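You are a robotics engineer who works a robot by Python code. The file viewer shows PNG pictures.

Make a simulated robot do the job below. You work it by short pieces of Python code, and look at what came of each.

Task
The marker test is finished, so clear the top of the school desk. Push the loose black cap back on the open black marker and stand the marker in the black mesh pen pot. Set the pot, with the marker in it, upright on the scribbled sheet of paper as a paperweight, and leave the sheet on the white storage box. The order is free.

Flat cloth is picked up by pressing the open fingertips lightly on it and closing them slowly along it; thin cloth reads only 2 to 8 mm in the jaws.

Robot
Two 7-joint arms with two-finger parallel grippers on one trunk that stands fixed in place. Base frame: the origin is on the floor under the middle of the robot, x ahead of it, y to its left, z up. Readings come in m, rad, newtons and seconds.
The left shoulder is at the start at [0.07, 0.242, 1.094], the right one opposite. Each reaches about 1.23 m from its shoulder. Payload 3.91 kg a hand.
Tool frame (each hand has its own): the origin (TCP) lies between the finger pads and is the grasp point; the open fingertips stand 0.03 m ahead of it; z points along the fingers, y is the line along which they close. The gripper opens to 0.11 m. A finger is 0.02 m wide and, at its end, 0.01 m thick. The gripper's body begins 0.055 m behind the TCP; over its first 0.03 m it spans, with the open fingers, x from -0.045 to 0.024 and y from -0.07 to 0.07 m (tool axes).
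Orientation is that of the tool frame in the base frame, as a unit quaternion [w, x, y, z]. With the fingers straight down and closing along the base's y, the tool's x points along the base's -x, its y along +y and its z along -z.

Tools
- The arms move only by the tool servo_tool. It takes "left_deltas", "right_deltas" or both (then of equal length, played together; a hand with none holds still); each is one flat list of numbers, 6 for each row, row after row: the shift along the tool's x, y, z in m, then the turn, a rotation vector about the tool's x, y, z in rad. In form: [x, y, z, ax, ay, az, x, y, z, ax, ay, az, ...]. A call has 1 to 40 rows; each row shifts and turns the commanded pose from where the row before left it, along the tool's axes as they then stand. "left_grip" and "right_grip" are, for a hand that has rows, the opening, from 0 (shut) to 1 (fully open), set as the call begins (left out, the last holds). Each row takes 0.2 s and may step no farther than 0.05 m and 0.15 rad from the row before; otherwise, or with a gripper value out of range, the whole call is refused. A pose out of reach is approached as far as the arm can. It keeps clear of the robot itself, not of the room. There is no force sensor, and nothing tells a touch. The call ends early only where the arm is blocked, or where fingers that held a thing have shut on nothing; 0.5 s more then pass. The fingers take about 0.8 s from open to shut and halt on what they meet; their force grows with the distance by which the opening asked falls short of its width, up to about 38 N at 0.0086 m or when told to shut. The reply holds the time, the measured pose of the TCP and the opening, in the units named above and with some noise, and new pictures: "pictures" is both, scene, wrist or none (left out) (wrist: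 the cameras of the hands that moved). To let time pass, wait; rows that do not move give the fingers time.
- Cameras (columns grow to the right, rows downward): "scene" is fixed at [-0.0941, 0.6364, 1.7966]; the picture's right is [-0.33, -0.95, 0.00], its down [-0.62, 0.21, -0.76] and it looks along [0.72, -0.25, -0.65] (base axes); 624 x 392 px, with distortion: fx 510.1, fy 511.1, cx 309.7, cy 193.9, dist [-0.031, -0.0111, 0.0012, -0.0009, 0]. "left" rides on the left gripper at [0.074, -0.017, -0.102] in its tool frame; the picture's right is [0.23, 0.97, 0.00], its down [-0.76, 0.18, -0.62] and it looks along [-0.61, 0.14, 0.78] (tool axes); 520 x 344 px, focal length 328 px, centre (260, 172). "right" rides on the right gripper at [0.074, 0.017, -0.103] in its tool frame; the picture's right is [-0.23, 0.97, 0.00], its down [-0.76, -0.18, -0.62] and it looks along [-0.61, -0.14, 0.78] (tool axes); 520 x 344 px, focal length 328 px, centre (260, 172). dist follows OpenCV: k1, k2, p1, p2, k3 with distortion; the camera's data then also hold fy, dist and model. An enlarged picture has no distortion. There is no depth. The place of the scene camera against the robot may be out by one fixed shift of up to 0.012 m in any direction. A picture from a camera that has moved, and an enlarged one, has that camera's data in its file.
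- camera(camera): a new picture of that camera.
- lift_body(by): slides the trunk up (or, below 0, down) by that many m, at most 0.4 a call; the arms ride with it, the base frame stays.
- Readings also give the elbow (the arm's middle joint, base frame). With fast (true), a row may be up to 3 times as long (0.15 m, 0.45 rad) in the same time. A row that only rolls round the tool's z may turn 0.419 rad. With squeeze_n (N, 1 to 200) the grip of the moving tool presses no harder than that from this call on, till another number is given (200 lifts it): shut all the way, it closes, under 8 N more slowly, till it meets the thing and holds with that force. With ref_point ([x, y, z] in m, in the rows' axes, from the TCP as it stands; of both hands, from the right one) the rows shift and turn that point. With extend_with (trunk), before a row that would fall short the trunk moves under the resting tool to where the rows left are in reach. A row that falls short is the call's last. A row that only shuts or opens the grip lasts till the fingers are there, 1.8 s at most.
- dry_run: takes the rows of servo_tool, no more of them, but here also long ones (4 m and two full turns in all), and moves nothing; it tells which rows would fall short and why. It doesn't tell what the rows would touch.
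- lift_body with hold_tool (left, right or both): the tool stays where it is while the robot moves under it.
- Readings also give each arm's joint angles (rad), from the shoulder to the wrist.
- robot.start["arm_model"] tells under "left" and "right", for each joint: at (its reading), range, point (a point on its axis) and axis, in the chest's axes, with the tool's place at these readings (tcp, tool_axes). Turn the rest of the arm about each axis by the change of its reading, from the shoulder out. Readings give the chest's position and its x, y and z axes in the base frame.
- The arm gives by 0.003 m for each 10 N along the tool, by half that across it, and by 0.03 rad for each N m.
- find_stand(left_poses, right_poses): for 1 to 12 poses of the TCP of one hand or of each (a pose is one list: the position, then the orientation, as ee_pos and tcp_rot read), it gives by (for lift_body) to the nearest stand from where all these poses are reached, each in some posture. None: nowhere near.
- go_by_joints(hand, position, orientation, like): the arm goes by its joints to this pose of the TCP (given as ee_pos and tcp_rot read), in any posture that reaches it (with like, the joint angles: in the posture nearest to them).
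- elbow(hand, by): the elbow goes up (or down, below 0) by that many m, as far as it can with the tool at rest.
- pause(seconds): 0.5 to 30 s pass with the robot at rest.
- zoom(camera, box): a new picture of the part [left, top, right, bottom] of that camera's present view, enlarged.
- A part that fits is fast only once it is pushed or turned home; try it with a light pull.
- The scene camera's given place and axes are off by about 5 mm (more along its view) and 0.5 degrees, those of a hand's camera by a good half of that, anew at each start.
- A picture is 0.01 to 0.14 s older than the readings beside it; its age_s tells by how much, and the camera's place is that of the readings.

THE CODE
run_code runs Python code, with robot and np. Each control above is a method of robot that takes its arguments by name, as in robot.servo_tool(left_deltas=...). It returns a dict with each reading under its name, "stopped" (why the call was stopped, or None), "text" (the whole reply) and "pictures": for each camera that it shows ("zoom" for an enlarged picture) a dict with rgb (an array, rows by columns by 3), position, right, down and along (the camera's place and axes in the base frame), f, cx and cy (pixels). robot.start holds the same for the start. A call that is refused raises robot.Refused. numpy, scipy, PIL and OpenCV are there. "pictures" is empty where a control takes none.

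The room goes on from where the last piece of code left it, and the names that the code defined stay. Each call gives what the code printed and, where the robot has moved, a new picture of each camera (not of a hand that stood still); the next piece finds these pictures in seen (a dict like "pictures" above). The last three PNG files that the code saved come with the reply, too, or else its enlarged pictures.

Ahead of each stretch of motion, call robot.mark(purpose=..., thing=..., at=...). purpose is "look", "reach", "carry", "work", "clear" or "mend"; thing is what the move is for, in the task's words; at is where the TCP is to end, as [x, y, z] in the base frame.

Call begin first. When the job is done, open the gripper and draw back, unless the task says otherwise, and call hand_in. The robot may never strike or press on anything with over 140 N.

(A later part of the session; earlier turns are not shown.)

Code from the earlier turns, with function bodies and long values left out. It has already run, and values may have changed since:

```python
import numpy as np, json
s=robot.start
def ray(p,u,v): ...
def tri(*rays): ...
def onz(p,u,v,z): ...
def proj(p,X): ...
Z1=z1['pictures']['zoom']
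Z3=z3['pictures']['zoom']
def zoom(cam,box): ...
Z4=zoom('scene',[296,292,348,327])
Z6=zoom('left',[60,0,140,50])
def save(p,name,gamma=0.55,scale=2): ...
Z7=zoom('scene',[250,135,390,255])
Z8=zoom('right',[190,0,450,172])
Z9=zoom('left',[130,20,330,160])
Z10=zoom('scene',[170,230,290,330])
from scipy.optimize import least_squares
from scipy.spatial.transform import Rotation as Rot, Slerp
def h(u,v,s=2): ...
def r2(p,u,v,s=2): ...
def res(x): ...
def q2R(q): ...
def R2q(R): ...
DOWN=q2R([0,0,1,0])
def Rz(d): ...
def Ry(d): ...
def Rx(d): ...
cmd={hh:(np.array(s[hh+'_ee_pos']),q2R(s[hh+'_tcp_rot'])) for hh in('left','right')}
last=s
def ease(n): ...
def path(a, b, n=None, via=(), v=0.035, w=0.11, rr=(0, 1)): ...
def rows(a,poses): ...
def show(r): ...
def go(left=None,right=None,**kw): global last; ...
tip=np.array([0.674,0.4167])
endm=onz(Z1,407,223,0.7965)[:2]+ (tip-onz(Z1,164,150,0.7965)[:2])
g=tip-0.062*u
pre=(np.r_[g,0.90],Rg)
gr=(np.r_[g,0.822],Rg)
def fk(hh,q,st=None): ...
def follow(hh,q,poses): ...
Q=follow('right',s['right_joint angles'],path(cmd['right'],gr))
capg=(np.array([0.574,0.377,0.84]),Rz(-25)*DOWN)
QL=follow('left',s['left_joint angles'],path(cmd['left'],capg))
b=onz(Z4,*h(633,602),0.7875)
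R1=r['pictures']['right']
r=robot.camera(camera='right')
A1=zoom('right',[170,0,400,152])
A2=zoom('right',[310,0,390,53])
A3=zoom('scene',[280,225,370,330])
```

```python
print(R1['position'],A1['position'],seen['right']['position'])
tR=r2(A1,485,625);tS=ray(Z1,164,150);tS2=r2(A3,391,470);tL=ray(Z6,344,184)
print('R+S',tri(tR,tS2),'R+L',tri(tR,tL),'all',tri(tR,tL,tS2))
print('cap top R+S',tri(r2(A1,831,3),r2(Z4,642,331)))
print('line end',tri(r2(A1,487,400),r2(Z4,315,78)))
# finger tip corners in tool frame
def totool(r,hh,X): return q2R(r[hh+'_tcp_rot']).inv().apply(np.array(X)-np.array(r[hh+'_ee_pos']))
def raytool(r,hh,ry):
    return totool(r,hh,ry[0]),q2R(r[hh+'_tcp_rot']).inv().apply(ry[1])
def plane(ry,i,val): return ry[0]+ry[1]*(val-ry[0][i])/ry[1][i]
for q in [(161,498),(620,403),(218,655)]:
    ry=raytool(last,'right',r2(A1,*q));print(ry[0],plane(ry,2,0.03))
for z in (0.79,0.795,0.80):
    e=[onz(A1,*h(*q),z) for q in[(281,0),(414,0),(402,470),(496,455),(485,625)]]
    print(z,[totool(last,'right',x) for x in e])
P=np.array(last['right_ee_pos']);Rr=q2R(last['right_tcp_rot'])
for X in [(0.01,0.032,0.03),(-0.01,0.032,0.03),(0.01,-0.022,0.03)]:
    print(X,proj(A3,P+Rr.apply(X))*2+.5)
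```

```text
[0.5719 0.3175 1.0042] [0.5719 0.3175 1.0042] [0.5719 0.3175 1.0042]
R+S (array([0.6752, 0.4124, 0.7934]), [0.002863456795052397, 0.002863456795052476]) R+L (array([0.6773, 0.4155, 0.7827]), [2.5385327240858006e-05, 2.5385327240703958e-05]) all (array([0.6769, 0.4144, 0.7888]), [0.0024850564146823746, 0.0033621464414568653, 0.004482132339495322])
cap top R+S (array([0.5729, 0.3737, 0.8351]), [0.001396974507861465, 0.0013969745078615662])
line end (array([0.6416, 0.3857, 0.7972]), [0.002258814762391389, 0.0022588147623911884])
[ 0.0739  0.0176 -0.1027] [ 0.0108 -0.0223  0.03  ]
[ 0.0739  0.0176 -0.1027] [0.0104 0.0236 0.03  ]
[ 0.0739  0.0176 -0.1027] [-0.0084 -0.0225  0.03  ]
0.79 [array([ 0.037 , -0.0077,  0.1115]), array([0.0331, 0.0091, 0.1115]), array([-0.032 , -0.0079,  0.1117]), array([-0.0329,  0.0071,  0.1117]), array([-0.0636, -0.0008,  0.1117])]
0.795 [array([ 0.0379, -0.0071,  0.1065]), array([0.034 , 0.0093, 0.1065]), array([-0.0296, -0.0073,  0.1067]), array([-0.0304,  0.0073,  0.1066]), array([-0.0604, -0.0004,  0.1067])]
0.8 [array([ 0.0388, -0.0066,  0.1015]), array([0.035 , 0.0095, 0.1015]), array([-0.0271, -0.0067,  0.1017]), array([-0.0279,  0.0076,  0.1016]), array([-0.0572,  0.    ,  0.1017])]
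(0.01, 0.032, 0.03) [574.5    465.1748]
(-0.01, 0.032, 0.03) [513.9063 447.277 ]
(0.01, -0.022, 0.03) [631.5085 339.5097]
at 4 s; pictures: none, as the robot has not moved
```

```python
B1=zoom('scene',[295,255,340,290]);B2=zoom('scene',[212,195,257,230]);B3=zoom('left',[340,110,460,190])
save(B1,'a.png',.7);save(B2,'b.png',.7);save(B3,'c.png',0.7)
st1=last
```

```text
at 4 s; pictures: a.png, b.png, c.png
```

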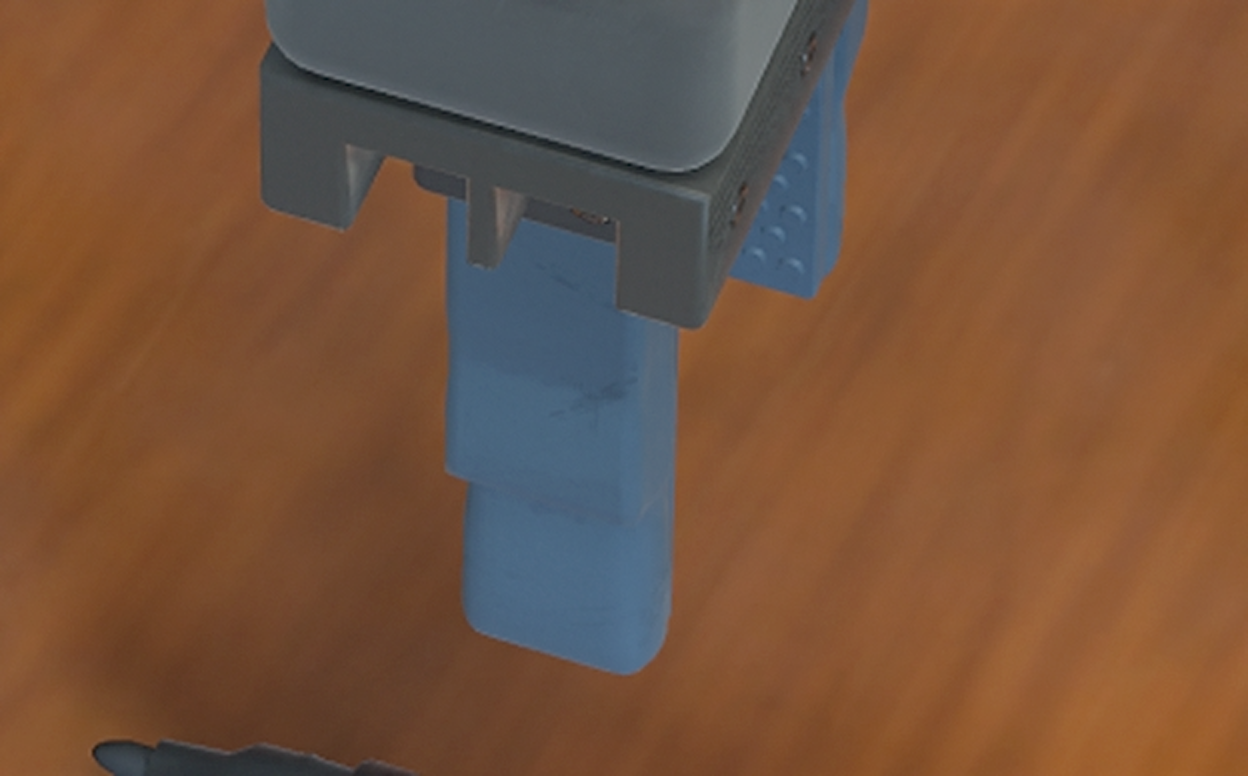

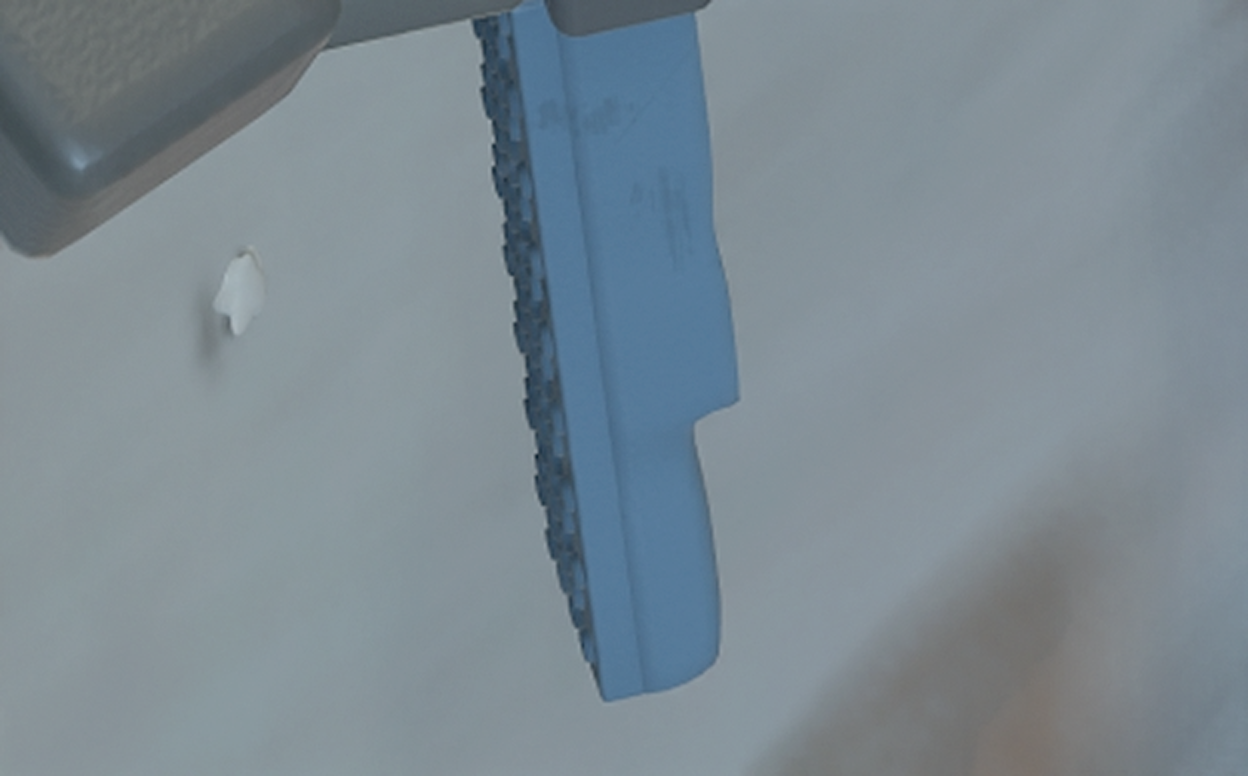

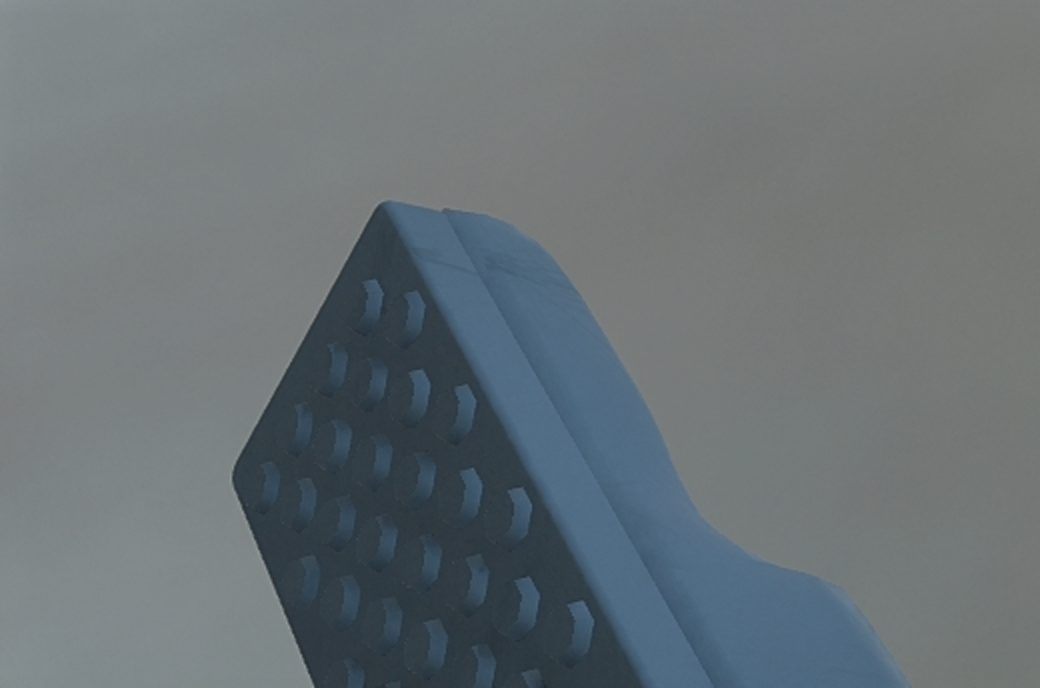

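```python
# obs: (camera name, picture, (u,v), point name or (state,hand,sx,sy))
OB=[]
def ob(c,p,uv,pt,sc=2): OB.append((c,p,h(*uv,sc),pt))
ob('scene',B1,(813,299),(st1,'right',1,-1));ob('scene',B2,(606,702),(st1,'left',1,-1))
ob('right',A1,(161,498),(st1,'right',1,-1));ob('right',A1,(620,403),(st1,'right',1,1));ob('right',A1,(218,655),(st1,'right',-1,-1))
ob('right',Z8,(783,291),(s,'right',1,1));ob('right',Z8,(780,452),(s,'right',-1,1))
ob('right',s['pictures']['right'],(139,124),(s,'right',1,-1),1);ob('right',s['pictures']['right'],(155,157),(s,'right',-1,-1),1)
ob('left',B3,(384,199),(st1,'left',1,1));ob('left',B3,(230,475),(st1,'left',-1,1));ob('left',Z3,(559,365),(s,'left',1,-1));ob('left',Z3,(561,537),(s,'left',-1,-1))
ob('right',A1,(485,625),'tip');ob('scene',B1,(92,752),'tip');ob('left',Z6,(344,184),'tip',1)
ob('right',A1,(831,3),'cap');ob('scene',Z4,(642,331),'cap')
ob('right',A1,(487,400),'line');ob('scene',Z4,(315,78),'line')
ob('scene',Z10,(887,546),'spot1');ob('left',Z9,(222,81),'spot1')
ob('scene',Z10,(655,589),'spot2');ob('left',Z9,(458,161),'spot2')
ob('scene',Z10,(1221,247),'scr');ob('left',Z3,(264,315),'scr')
for n_,a_,b_ in [('sc',(999,175),(84,308)),('s1',(711,105),(449,484)),('s2',(610,176),(617,360)),('s3',(588,217),(671,277)),('s4',(496,314),(875,63))]:
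    ob('scene',Z7,a_,n_);ob('right',Z8,b_,n_)
ob('scene',B2,(240,292),'hook');ob('left',s['pictures']['left'],(179,205),'hook',1)
def corr(p,x):
    M=np.array([p['right'],p['down'],p['along']]).T
    M2=M@Rot.from_rotvec(x[3:]).as_matrix()
    q=dict(p);q.update(position=np.array(p['position'])+M@x[:3],right=M2[:,0],down=M2[:,1],along=M2[:,2]);return q
CI={'scene':0,'left':1,'right':2}
def bundle(extra=None):
    names=sorted({o[3] for o in OB if isinstance(o[3],str)})
    X0=[tri(*[ray(o[1],*o[2]) for o in OB if o[3]==n])[0] for n in names]
    def res(x):
        r=[];a,b,c=x[18:21];PT=dict(zip(names,x[21:].reshape(-1,3)))
        for cam,p,uv,pt in OB:
            pc=corr(p,x[6*CI[cam]:6*CI[cam]+6])
            if isinstance(pt,str): X=PT[pt];sg=0.0007
            else:
                st,hh,sx,sy=pt;X=np.array(st[hh+'_ee_pos'])+q2R(st[hh+'_tcp_rot']).apply([sx*a,sy*(st[hh+'_grip_width']/2+b),c]);sg=0.0004 if hh==cam else 0.0008
            r+=list((proj(pc,X)-uv)/pc['f']*((X-pc['position'])@pc['along'])/sg)
        r+=list(x[:3]/[.007,.007,.01])+list(x[3:6]/.008)
        for k in(6,12): r+=list(x[k:k+3]/[.002,.002,.003])+list(x[k+3:k+6]/.004)
        r+=[(a-.0098)/.0005,(b-.0005)/.0005,(c-.03)/.001]
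        if extra: r+=extra(PT)
        return np.array(r)
    f=least_squares(res,np.r_[np.zeros(18),.0098,.0005,.03,np.ravel(X0)],x_scale=0.001)
    sd=np.sqrt(np.diag(np.linalg.inv(f.jac.T@f.jac)))
    print(f.x[:18].reshape(3,6),f.x[18:21],'cost',f.cost);print(np.round(f.fun[:2*len(OB)],1))
    for i,n in enumerate(names): print(n,f.x[21+3*i:24+3*i],sd[21+3*i:24+3*i])
    return {c:f.x[6*i:6*i+6] for c,i in CI.items()},dict(zip(names,f.x[21:].reshape(-1,3)))
CC,PT=bundle()
ex=lambda P:[(P[k][2]+0.0085-P['tip'][2])/0.001 for k in('spot1','spot2','scr')]
CC,PT=bundle(ex)
```

```text
[[-0.0036  0.0053 -0.0079  0.0005  0.0016 -0.0054]
 [ 0.0012 -0.0015  0.0002  0.0015 -0.0035 -0.0056]
 [-0.0009  0.0006 -0.     -0.0012  0.0081 -0.0015]] [0.0095 0.0007 0.0298] cost 20.562777857070742
[ 0.4 -0.6  0.7  0.2 -0.9  1.3 -2.2  1.  -0.8  0.8  0.7 -0.7  0.9 -1.
  0.2 -0.4  1.5 -0.9  0.  -0.8  0.5 -1.2  0.5 -0.  -0.1  2.   0.1 -0.2
 -0.4  0.2 -0.4  0.2 -0.  -0.2 -0.2 -0.1  0.  -0.1 -0.1 -0.1 -0.2  0.1
 -0.2  0.   0.1 -0.   0.1  0.   0.4 -0.7  0.6 -0.4  0.2  0.   0.2  0.
  0.1  0.1  0.1  0.1  0.1  0.1  0.1  0.1  0.2  0.1  0.2  0.1  0.1  0.1
  0.1  0.1 -1.3  0.7 -1.5  0.1]
cap [0.572  0.3754 0.8279] [0.0007 0.0007 0.0018]
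hook [0.7677 0.5628 1.0217] [0.0207 0.0024 0.0195]
line [0.642  0.3876 0.7901] [0.001  0.0007 0.0022]
s1 [1.0353 0.1751 0.9065] [0.0024 0.0012 0.003 ]
s2 [1.0034 0.2355 0.9034] [0.002  0.0011 0.0025]
s3 [0.9795 0.2542 0.9024] [0.0018 0.001  0.0024]
s4 [0.9286 0.3134 0.9025] [0.0015 0.001  0.002 ]
sc [0.9473 0.071  0.9048] [0.0019 0.0014 0.0029]
scr [0.7504 0.354  0.7864] [0.0027 0.0015 0.0039]
spot1 [0.6698 0.4934 0.78  ] [0.0021 0.001  0.0036]
spot2 [0.6767 0.5665 0.7803] [0.0022 0.001  0.0038]
tip [0.6751 0.4149 0.7871] [0.001  0.0007 0.0019]
[[-0.0041  0.0046 -0.0086 -0.      0.002  -0.0052]
 [ 0.001  -0.0016  0.0003  0.0005 -0.0022 -0.0065]
 [-0.0008  0.0006  0.     -0.0012  0.0074 -0.0017]] [0.0095 0.0006 0.0298] cost 23.05496450476136
[ 0.3 -0.8  0.9  0.3 -0.9  1.3 -2.3  1.  -0.8  0.8  0.7 -0.7  0.9 -1.
  0.3 -0.4  1.6 -0.9  0.  -0.7  0.5 -1.1  0.6 -0.2 -0.2  1.8  0.2  0.1
 -0.8 -0.3 -0.8 -0.4 -0.1 -0.3 -0.3 -0.1  0.  -0.2 -0.2 -0.2 -0.4  0.
 -0.3 -0.1 -0.1  0.  -0.1  0.   1.5  0.   1.3  0.4  0.1  0.   0.1  0.
  0.1  0.   0.1  0.   0.1  0.   0.1  0.   0.2  0.1  0.2  0.1  0.1  0.1
  0.1  0.1 -1.5  0.7 -1.6  0.1]
cap [0.5721 0.3755 0.8275] [0.0007 0.0007 0.0018]
hook [0.7706 0.5628 1.0191] [0.0211 0.0024 0.0198]
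line [0.6421 0.3877 0.7897] [0.001  0.0007 0.0022]
s1 [1.0354 0.1749 0.9062] [0.0024 0.0011 0.003 ]
s2 [1.0035 0.2353 0.9031] [0.002  0.001  0.0025]
s3 [0.9796 0.254  0.9021] [0.0018 0.001  0.0023]
s4 [0.9287 0.3133 0.9022] [0.0015 0.001  0.002 ]
sc [0.9474 0.0707 0.9044] [0.0019 0.0014 0.0028]
scr [0.7553 0.3515 0.7792] [0.0015 0.001  0.0021]
spot1 [0.6708 0.4935 0.7784] [0.0013 0.0009 0.0021]
spot2 [0.6778 0.5667 0.7785] [0.0014 0.0009 0.0021]
tip [0.6754 0.4151 0.787 ] [0.001  0.0007 0.0019]
at 4 s; pictures: none, as the robot has not moved
```

```python
def C(p,cam): return corr(p,CC[cam])
zm=0.7875
e=[onz(C(A1,'right'),*h(*q),zm) for q in[(281,0),(414,0),(402,470),(496,455),(485,625)]]
m1=(e[0]+e[1])/2;m2=(e[2]+e[3])/2
eS=onz(C(Z4,'scene'),*h(1029,247),zm);tS_=onz(C(B1,'scene'),*h(92,752),zm)
print(m1,m2,e[4],eS,tS_,np.linalg.norm(eS-tS_))
for a,b in((m1,m2),(m1,e[4]),(eS,tS_)): print(np.degrees(np.arctan2(*(b-a)[[1,0]])))
print('cap base',onz(C(Z4,'scene'),*h(633,602),0.779))
print('clip',onz(C(Z4,'scene'),*h(684,273),0.827)-PT['cap'],onz(C(A2,'right'),*h(238,76),0.827)-PT['cap'])
```

```text
[0.6108 0.338  0.7875] [0.6549 0.3905 0.7875] [0.6752 0.4148 0.7875] [0.5967 0.3202 0.7875] [0.6747 0.4149 0.7875] 0.12264080818413833
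49.9604317918878
50.01457781720061
50.504451382209936
cap base [0.5726 0.3751 0.779 ]
clip [ 0.0058 -0.007  -0.0005] [ 0.0094 -0.0078 -0.0005]
at 4 s; pictures: none, as the robot has not moved
```

```python
def sync(hh): cmd[hh]=(np.array(last[hh+'_ee_pos']),cmd[hh][1])
sync('right')
yawm=50.1;u=np.array([np.cos(np.radians(yawm)),np.sin(np.radians(yawm))]);tip=np.array([0.6752,0.4148])
g=tip-0.057*u
gr=(np.r_[g,0.8125],Rz(yawm)*DOWN)
robot.mark(purpose='reach',thing='open black marker',at=gr[0].tolist())
r=go(right=path(cmd['right'],gr,n=7,via=[np.r_[g,0.86]]),pictures='both')
st2=r
D1=zoom('right',[160,40,380,230]);D2=zoom('scene',[285,270,355,325])
save(D1,'a.png',.6);save(D2,'b.png',.7)
```

```text
t 6.0 stopped None
left [0.5713, 0.6124, 1.1832] err [-0.0004 -0.0002  0.    ] rot err [0.002 0.002 0.   ] grip 0.1099 q [2.304, 1.45, -1.787, 1.88, 1.815, -2.025, 0.475] elbow [0.1514, 0.7775, 1.1525]
right [0.6392, 0.374, 0.8117] err [ 0.0006  0.0029 -0.0008] rot err [-0.0018 -0.0008 -0.001 ] grip 0.0442 q [1.518, -0.141, -1.67, 1.436, -1.618, 1.466, -2.433] elbow [0.5962, -0.1279, 1.0591]
at 6 s; pictures: scene, right, a.png, b.png
```

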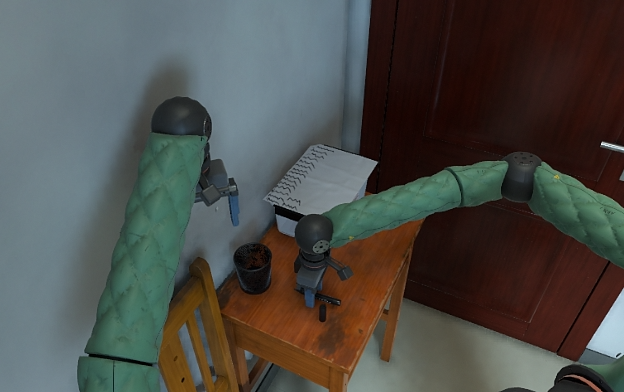

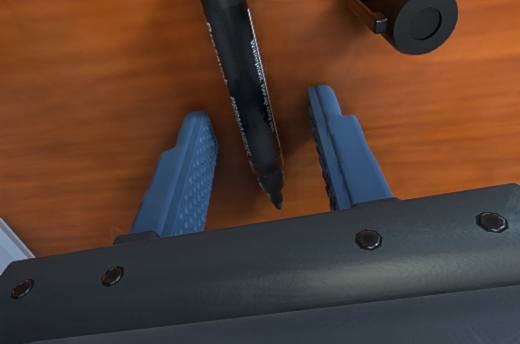

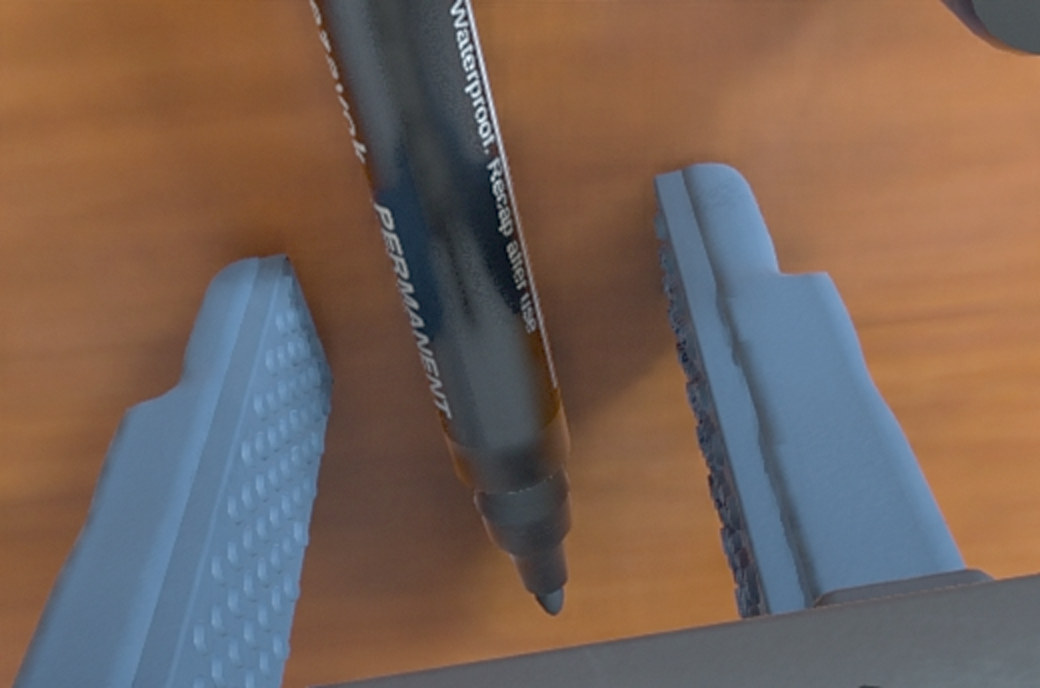

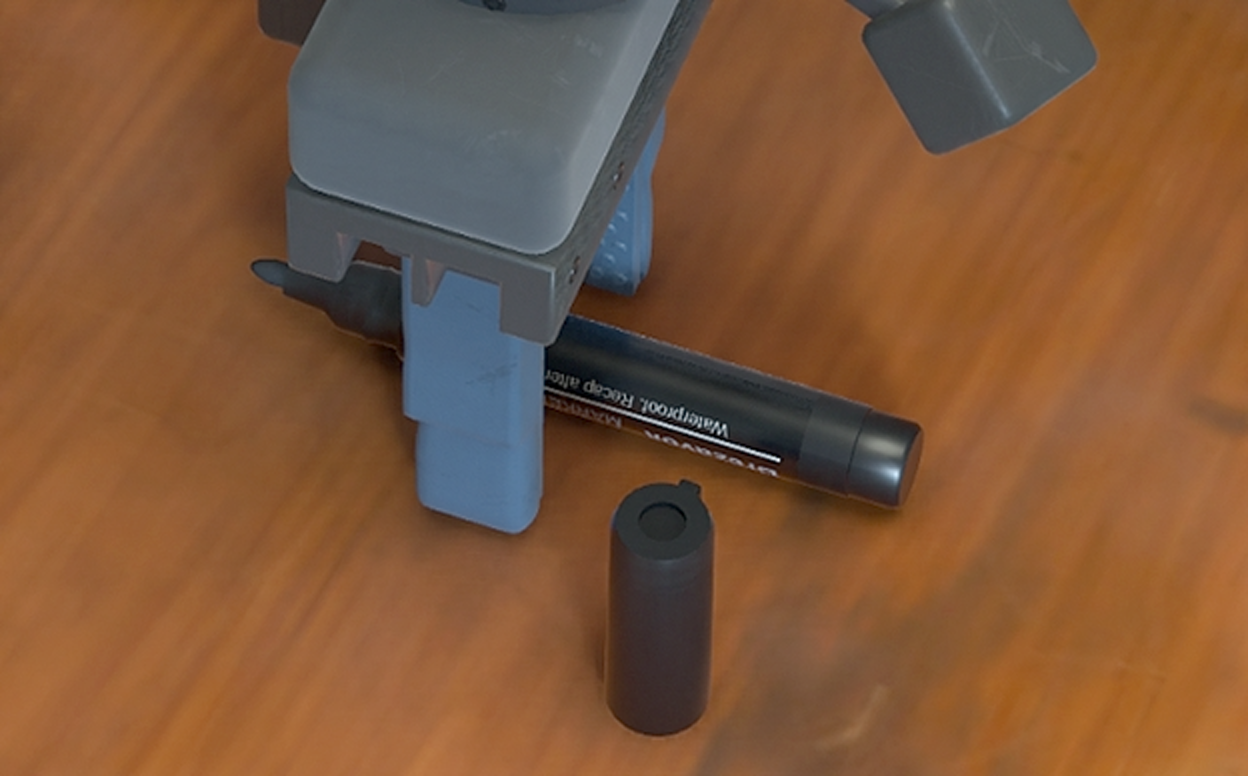

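```python
D3=zoom('right',[340,0,470,86]);save(D3,'a.png',.55)
ob('right',D1,(556,614),'tip');ob('right',D1,(556,389),'line');ob('scene',D2,(632,296),(st2,'right',1,-1))
ob('right',st2['pictures']['right'],(425,23),'cap',1)
CC,PT=bundle(ex)
e=[onz(C(D1,'right'),*h(*q),PT['tip'][2]) for q in[(307,0),(472,0),(455,472),(570,450),(556,614)]]
print([totool(last,'right',x) for x in e])
```

```text
[[-0.0037  0.0043 -0.0094 -0.0004  0.0018 -0.0043]
 [ 0.0009 -0.0017  0.0004  0.0003 -0.0016 -0.0062]
 [-0.0007  0.0007  0.0001  0.      0.0069 -0.0018]] [0.0095 0.0006 0.0298] cost 24.176586436638118
[ 0.4 -1.2  0.9  0.3 -0.9  1.3 -2.3  0.9 -0.8  0.8  0.7 -0.7  1.  -1.
  0.3 -0.5  1.6 -0.9  0.1 -0.7  0.5 -1.1  0.6 -0.2 -0.2  1.9  0.   0.1
 -0.8 -0.4 -0.7 -0.3 -0.3 -0.8 -0.   0.1 -0.3 -0.3 -0.2 -0.2 -0.3  0.
 -0.3 -0.1 -0.   0.1 -0.   0.1  1.5 -0.   1.3  0.3  0.1  0.   0.1  0.
  0.1  0.1  0.1  0.1  0.1  0.1  0.1  0.1  0.2  0.1  0.2  0.2  0.2  0.1
  0.2  0.1 -1.5  0.7 -1.7  0.1  0.2 -0.1  0.3  0.1 -0.5  0.2  0.2  0.9]
cap [0.5719 0.3754 0.8266] [0.0006 0.0006 0.0015]
hook [0.7701 0.5629 1.0196] [0.021  0.0023 0.0198]
line [0.6424 0.3877 0.7887] [0.0008 0.0006 0.0017]
s1 [1.0351 0.1748 0.906 ] [0.0023 0.0011 0.0029]
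s2 [1.0032 0.2353 0.9029] [0.0019 0.001  0.0024]
s3 [0.9793 0.254  0.9019] [0.0017 0.001  0.0023]
s4 [0.9284 0.3133 0.9021] [0.0014 0.0009 0.002 ]
sc [0.9472 0.0705 0.904 ] [0.0018 0.0013 0.0027]
scr [0.7556 0.3515 0.7784] [0.0014 0.0009 0.0018]
spot1 [0.671  0.4936 0.7777] [0.0012 0.0008 0.0017]
spot2 [0.6781 0.567  0.7778] [0.0012 0.0008 0.0017]
tip [0.6757 0.4152 0.7863] [0.0008 0.0006 0.0015]
[array([ 0.0405, -0.0105,  0.0254]), array([0.0366, 0.0064, 0.0254]), array([-0.0246, -0.0103,  0.0254]), array([-0.0245,  0.0059,  0.0254]), array([-0.055 , -0.0018,  0.0255])]
at 6 s; pictures: a.png
```

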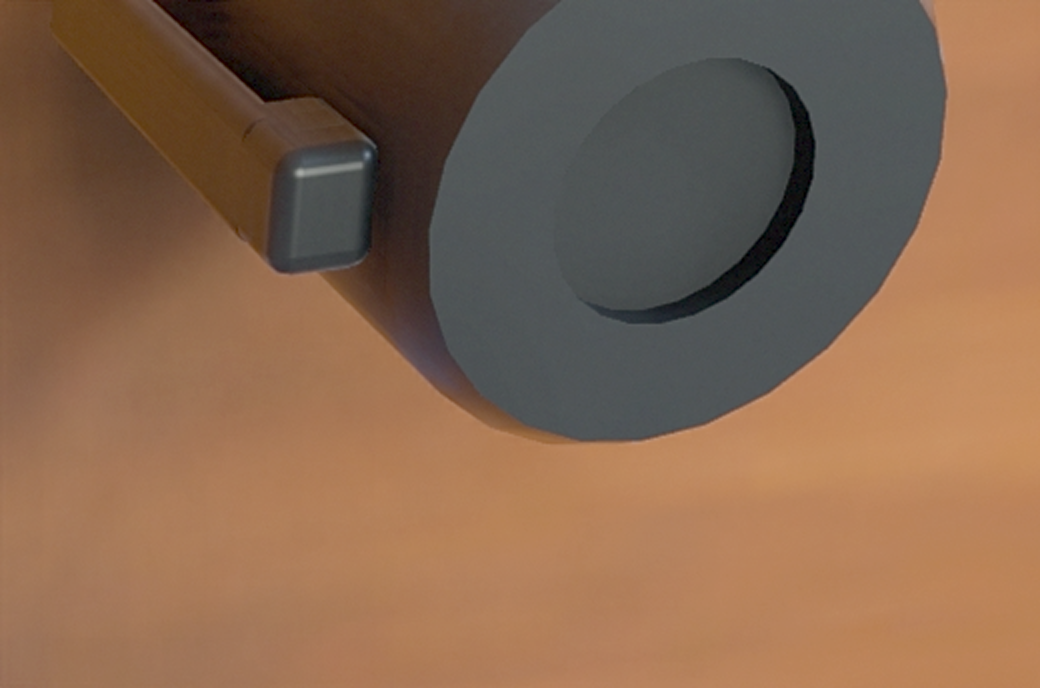

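```python
p,R=cmd['right'];t=(p+R.apply([0,-0.0015,0.0015]),R)
r=go(right=[t,t,t,t],right_grip=0,pictures='both')
D4=zoom('right',[160,40,380,230]);save(D4,'a.png',.6)
```

```text
t 6.9 stopped None
left [0.5712, 0.6125, 1.1832] err [-0.0005 -0.0001  0.    ] rot err [0.002 0.002 0.   ] grip 0.1099 q [2.302, 1.45, -1.787, 1.88, 1.815, -2.023, 0.475] elbow [0.1514, 0.7775, 1.1525]
right [0.6398, 0.3734, 0.8116] err [0.     0.0033 0.0006] rot err [-0.0008  0.0018 -0.001 ] grip 0.0147 q [1.517, -0.14, -1.672, 1.433, -1.618, 1.466, -2.438] elbow [0.6015, -0.1289, 1.0615]
at 7 s; pictures: scene, right, a.png
```

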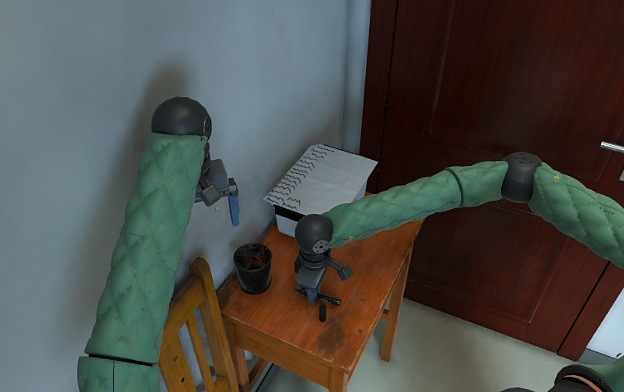

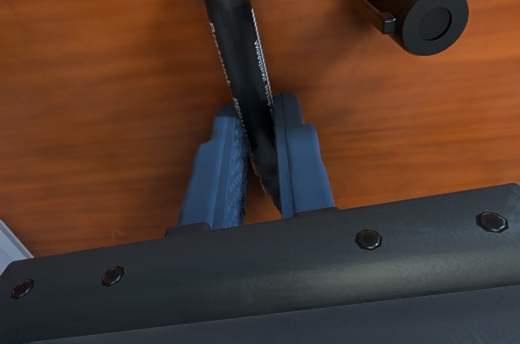

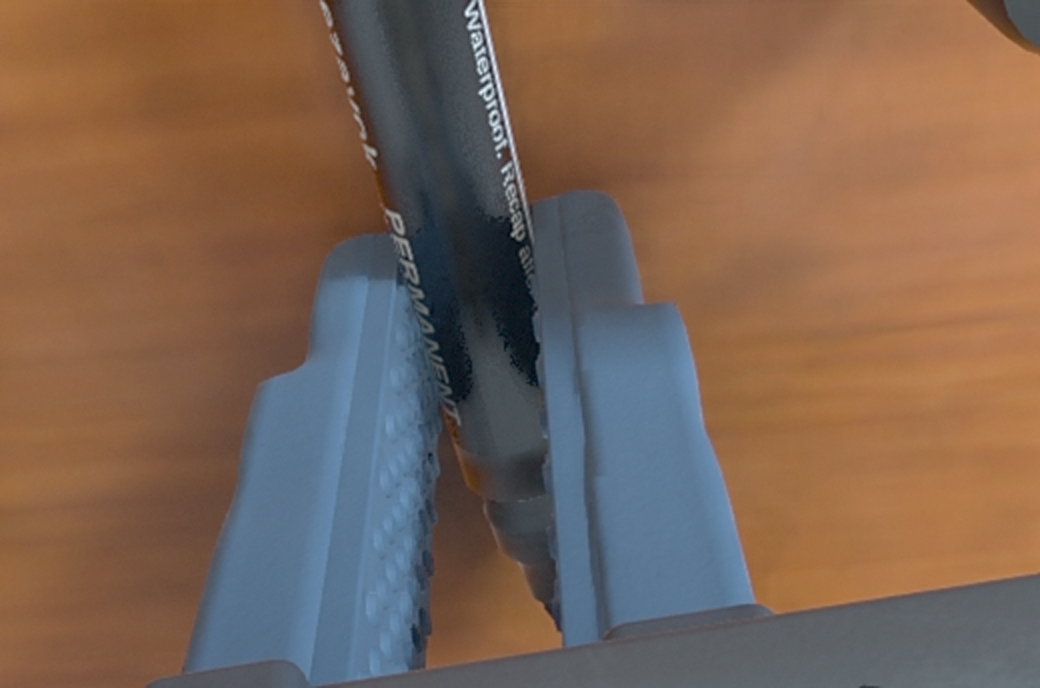

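```python
YAW=60
mateR=(np.array([0.615,0.19,0.95]),Rz(YAW)*DOWN*Ry(-45))
capxy=PT['cap'][:2]
preL=(np.r_[capxy,0.885],Rz(-22)*DOWN)
pr=path(cmd['right'],mateR,n=13,via=[cmd['right'][0]+[0,0,0.13]],rr=(0.12,1))
pl=[cmd['left']]*4+path(cmd['left'],preL,n=16,via=[np.r_[capxy+[0,0.02],1.03]])
print(robot.dry_run(right_deltas=rows(cmd['right'],pr+[pr[-1]]*7),left_deltas=rows(cmd['left'],pl))['text'])
robot.mark(purpose='carry',thing='open black marker',at=mateR[0].tolist())
r=go(right=pr)
assert r['stopped'] is None and r['right_grip_width']>0.012
robot.mark(purpose='reach',thing='loose black cap',at=preL[0].tolist())
r=go(left=pl[4:],left_grip=0.42,pictures='both')
st3=r
E1=zoom('left',[150,0,390,160]);E2=zoom('scene',[285,215,415,325])
save(E1,'a.png',.6);save(E2,'b.png',.7)
```

```text
every row is in reach
t 9.9 stopped None
left [0.5719, 0.6126, 1.1832] err [0.0002 0.     0.    ] rot err [0.002 0.002 0.   ] grip 0.1099 q [2.3, 1.452, -1.789, 1.874, 1.812, -2.021, 0.468] elbow [0.1512, 0.7735, 1.1534]
right [0.6158, 0.1906, 0.9499] err [ 0.0008  0.0006 -0.0001] rot err [-0.0056  0.0027  0.0002] grip 0.0147 q [1.518, 0.419, -1.529, 2.14, -2.147, 1.019, -2.323] elbow [0.5794, -0.4297, 1.0691]
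t 14.1 stopped None
left [0.5714, 0.3747, 0.8872] err [-0.0005 -0.0007  0.0022] rot err [-0.0016  0.0023  0.0026] grip 0.0456 q [1.941, 1.292, -2.005, 2.267, 1.59, -1.445, 0.569] elbow [0.2447, 0.7531, 1.1428]
right [0.6158, 0.1906, 0.95] err [0.0008 0.0006 0.    ] rot err [-0.0056  0.0027  0.0002] grip 0.0147 q [1.518, 0.417, -1.529, 2.14, -2.149, 1.021, -2.323] elbow [0.5773, -0.4256, 1.0714]
at 14 s; pictures: scene, right, left, a.png, b.png
```

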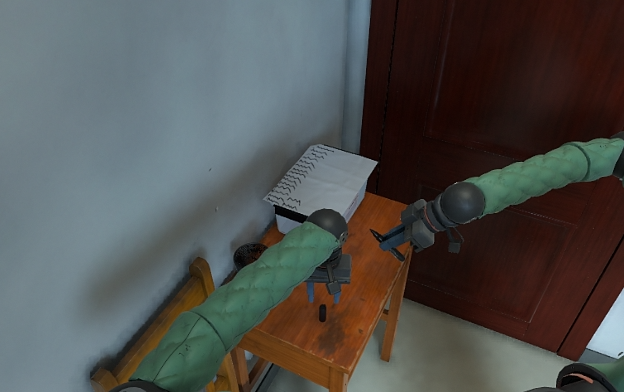

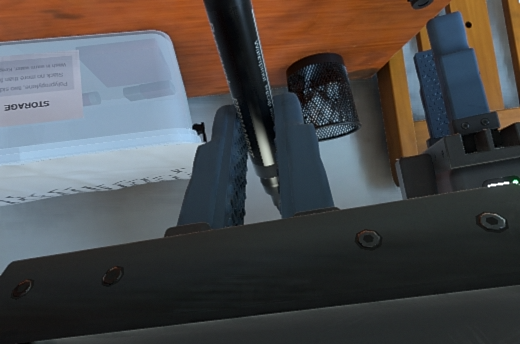

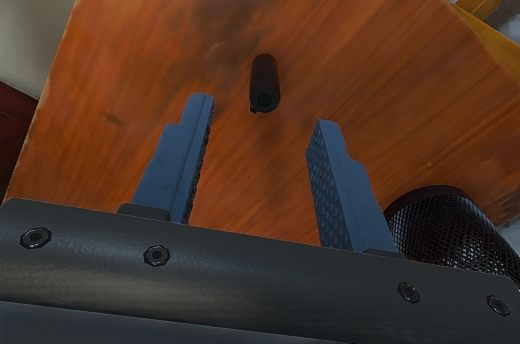

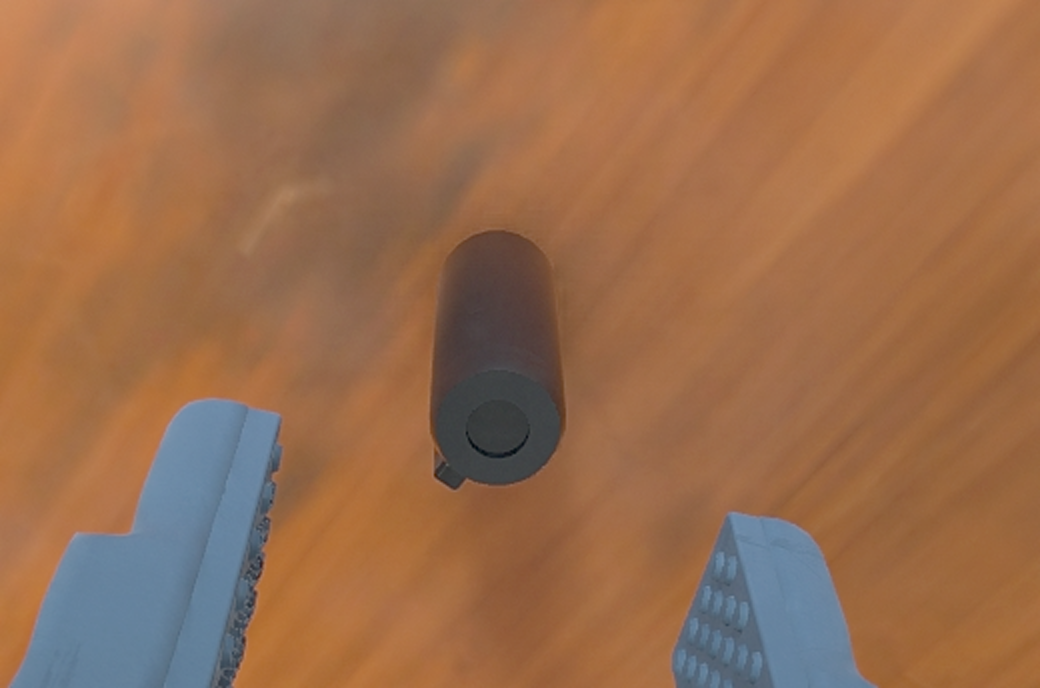

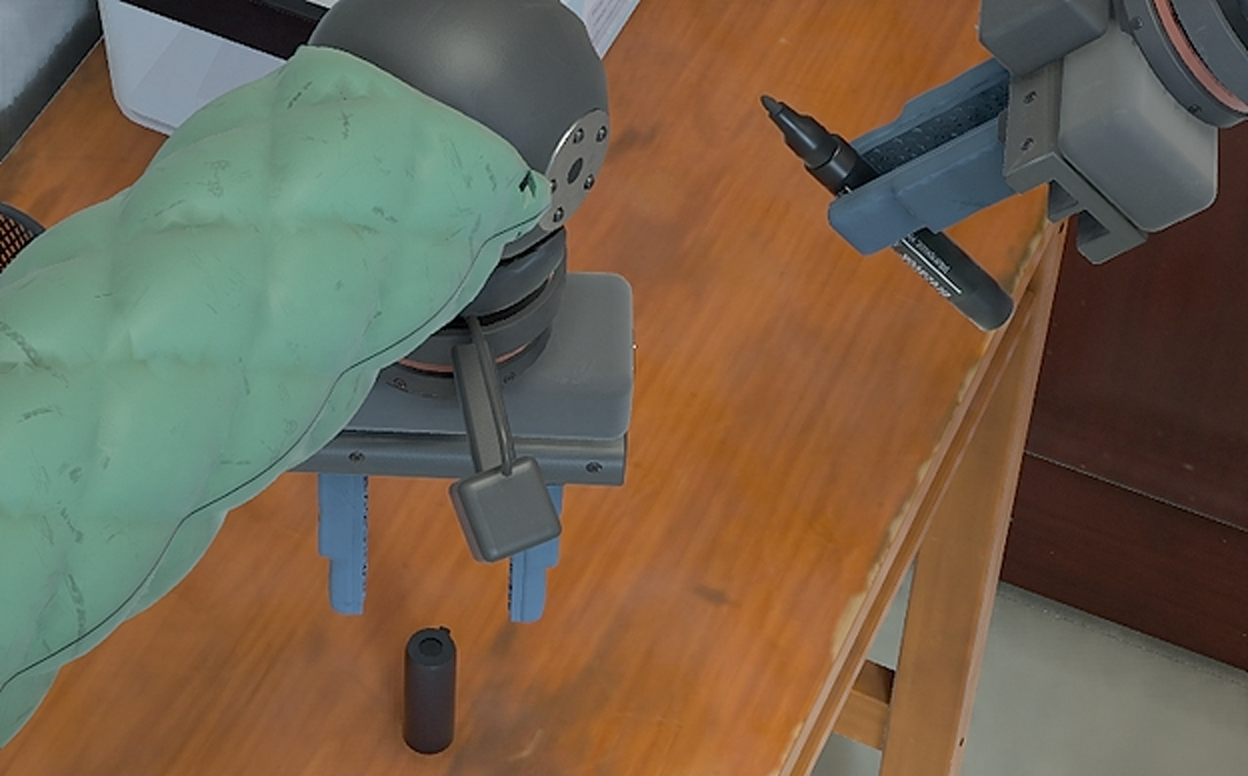

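```python
E1c=C(E1,'left')
for z in (0.825,0.827,0.829): print(z,totool(last,'left',onz(E1c,*h(497,428),z)))
print('base front',totool(last,'left',onz(E1c,*h(497,230),0.778)))
print('clip',[totool(last,'left',onz(E1c,*h(*q),0.822)) for q in [(434,476),(455,490)]])
for q in [(281,415),(729,512),(672,655)]:
    print(plane(raytool(last,'left',r2(E1c,*q)),2,0.03))
print(tri(r2(E1c,497,428),r2(C(E2,'scene'),430,647)))
E3=zoom('right',[380,0,480,66]);save(E3,'a.png',.6)
E4=zoom('scene',[360,220,412,265]);save(E4,'b.png',.6)
E5=zoom('right',[255,45,395,145]);save(E5,'c.png',.6)
E6=zoom('left',[370,175,520,275])
```

```text
0.825 [-0.002   0.0015  0.0622]
0.827 [-0.001   0.0013  0.0602]
0.829 [-0.0001  0.0011  0.0582]
base front [ 0.0067 -0.0004  0.1092]
clip [array([-0.012 , -0.0045,  0.0652]), array([-0.0133, -0.0014,  0.0652])]
[ 0.0096 -0.0238  0.03  ]
[0.0097 0.0237 0.03  ]
[-0.0093  0.0237  0.03  ]
(array([0.5734, 0.3756, 0.8256]), [1.5179417214251106e-05, 1.5179417214162803e-05])
at 14 s; pictures: a.png, b.png, c.png
```

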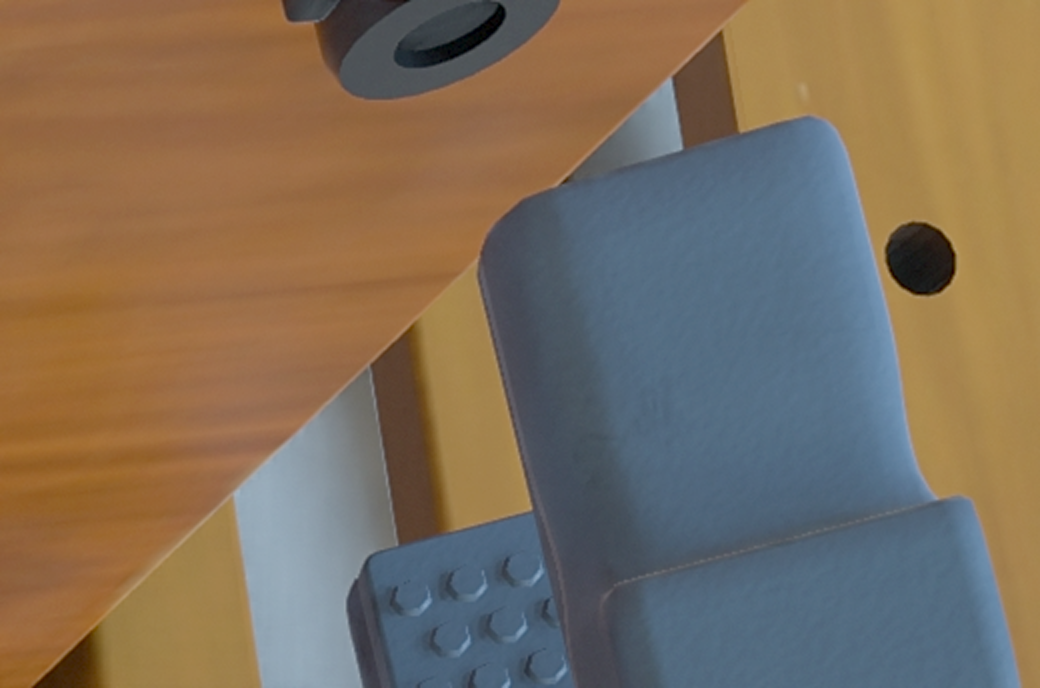

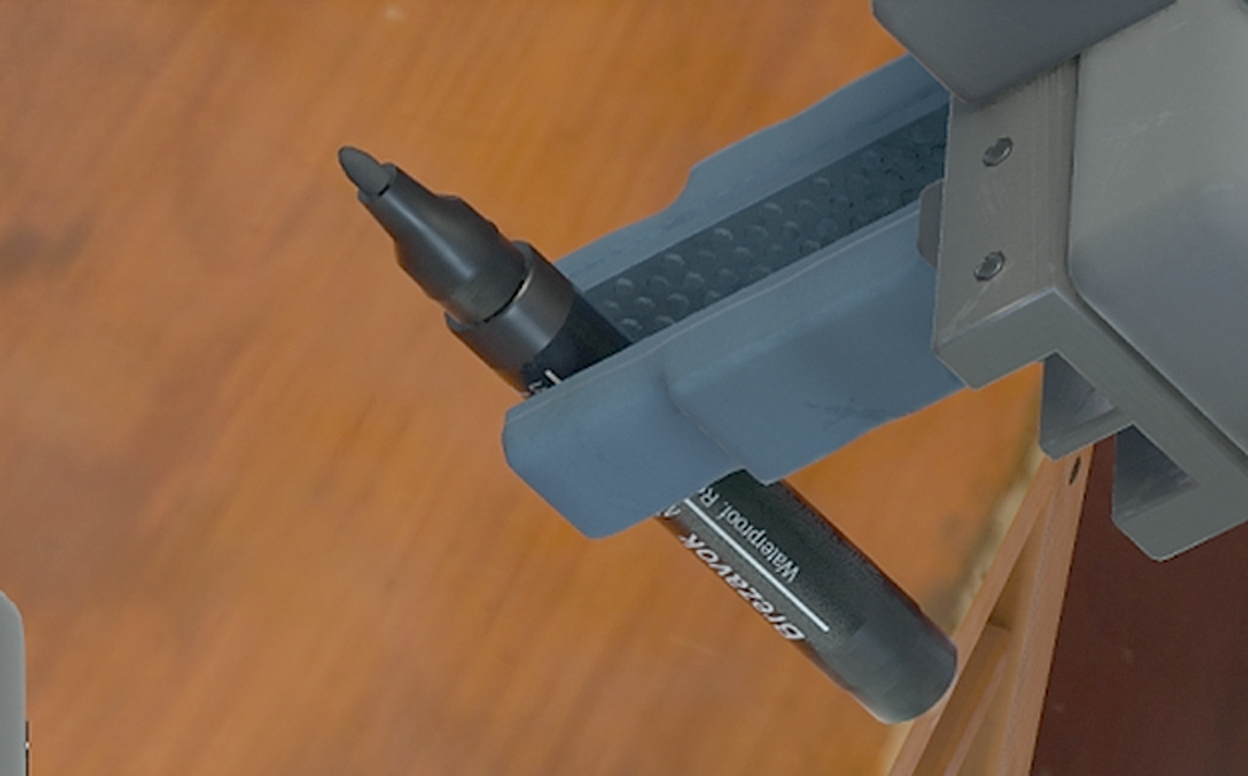

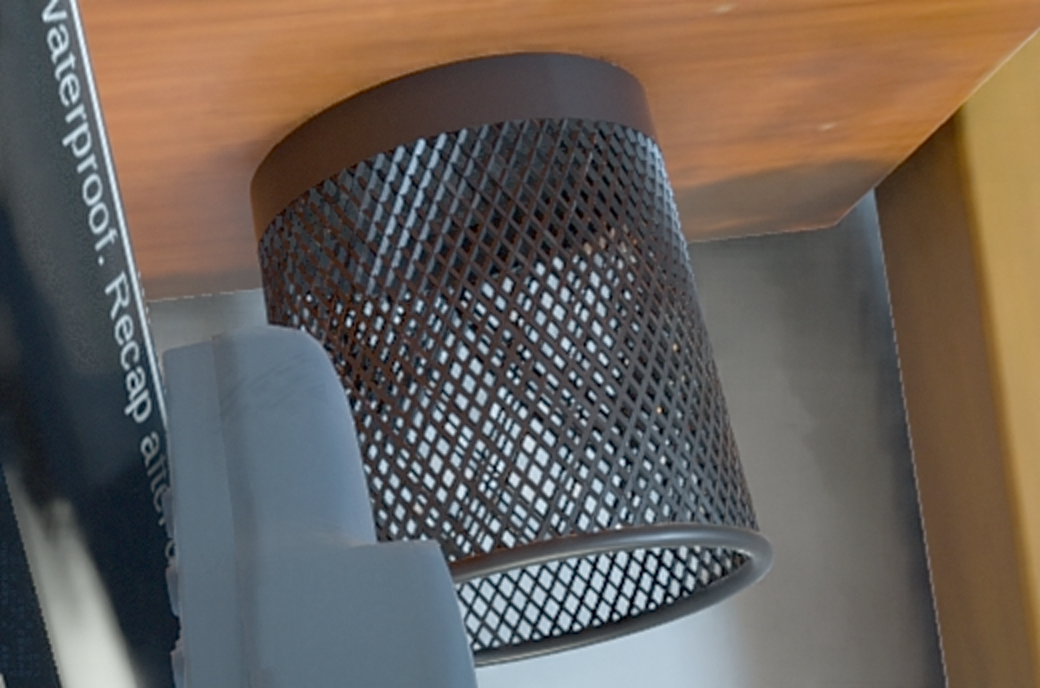

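```python
print(tri(r2(E1c,497,428),r2(C(E3,'right'),450,32)))
p,R=cmd['left']
t=(np.r_[(p+R.apply([-0.0013,0.0013,0]))[:2],0.8245],R)
robot.mark(purpose='reach',thing='loose black cap',at=t[0].tolist())
r=go(left=path(cmd['left'],t,n=6),pictures='both')
st4=r
F1=zoom('left',[170,70,350,190]);F2=zoom('scene',[295,285,350,330])
save(F1,'a.png',.6);save(F2,'b.png',.7)
```

```text
(array([0.5716, 0.3757, 0.8285]), [0.00038336214947302136, 0.0003833621494729569])
t 15.8 stopped None
left [0.5728, 0.3753, 0.8274] err [-0.0008 -0.0008  0.0029] rot err [-0.0016  0.0023  0.0026] grip 0.0456 q [1.878, 1.274, -2.068, 2.253, 1.503, -1.356, 0.579] elbow [0.2546, 0.7502, 1.1306]
right [0.6158, 0.1906, 0.95] err [0.0008 0.0006 0.    ] rot err [-0.0056  0.0027  0.0002] grip 0.0147 q [1.522, 0.417, -1.527, 2.14, -2.143, 1.023, -2.323] elbow [0.5767, -0.4294, 1.0687]
at 16 s; pictures: scene, left, a.png, b.png
```

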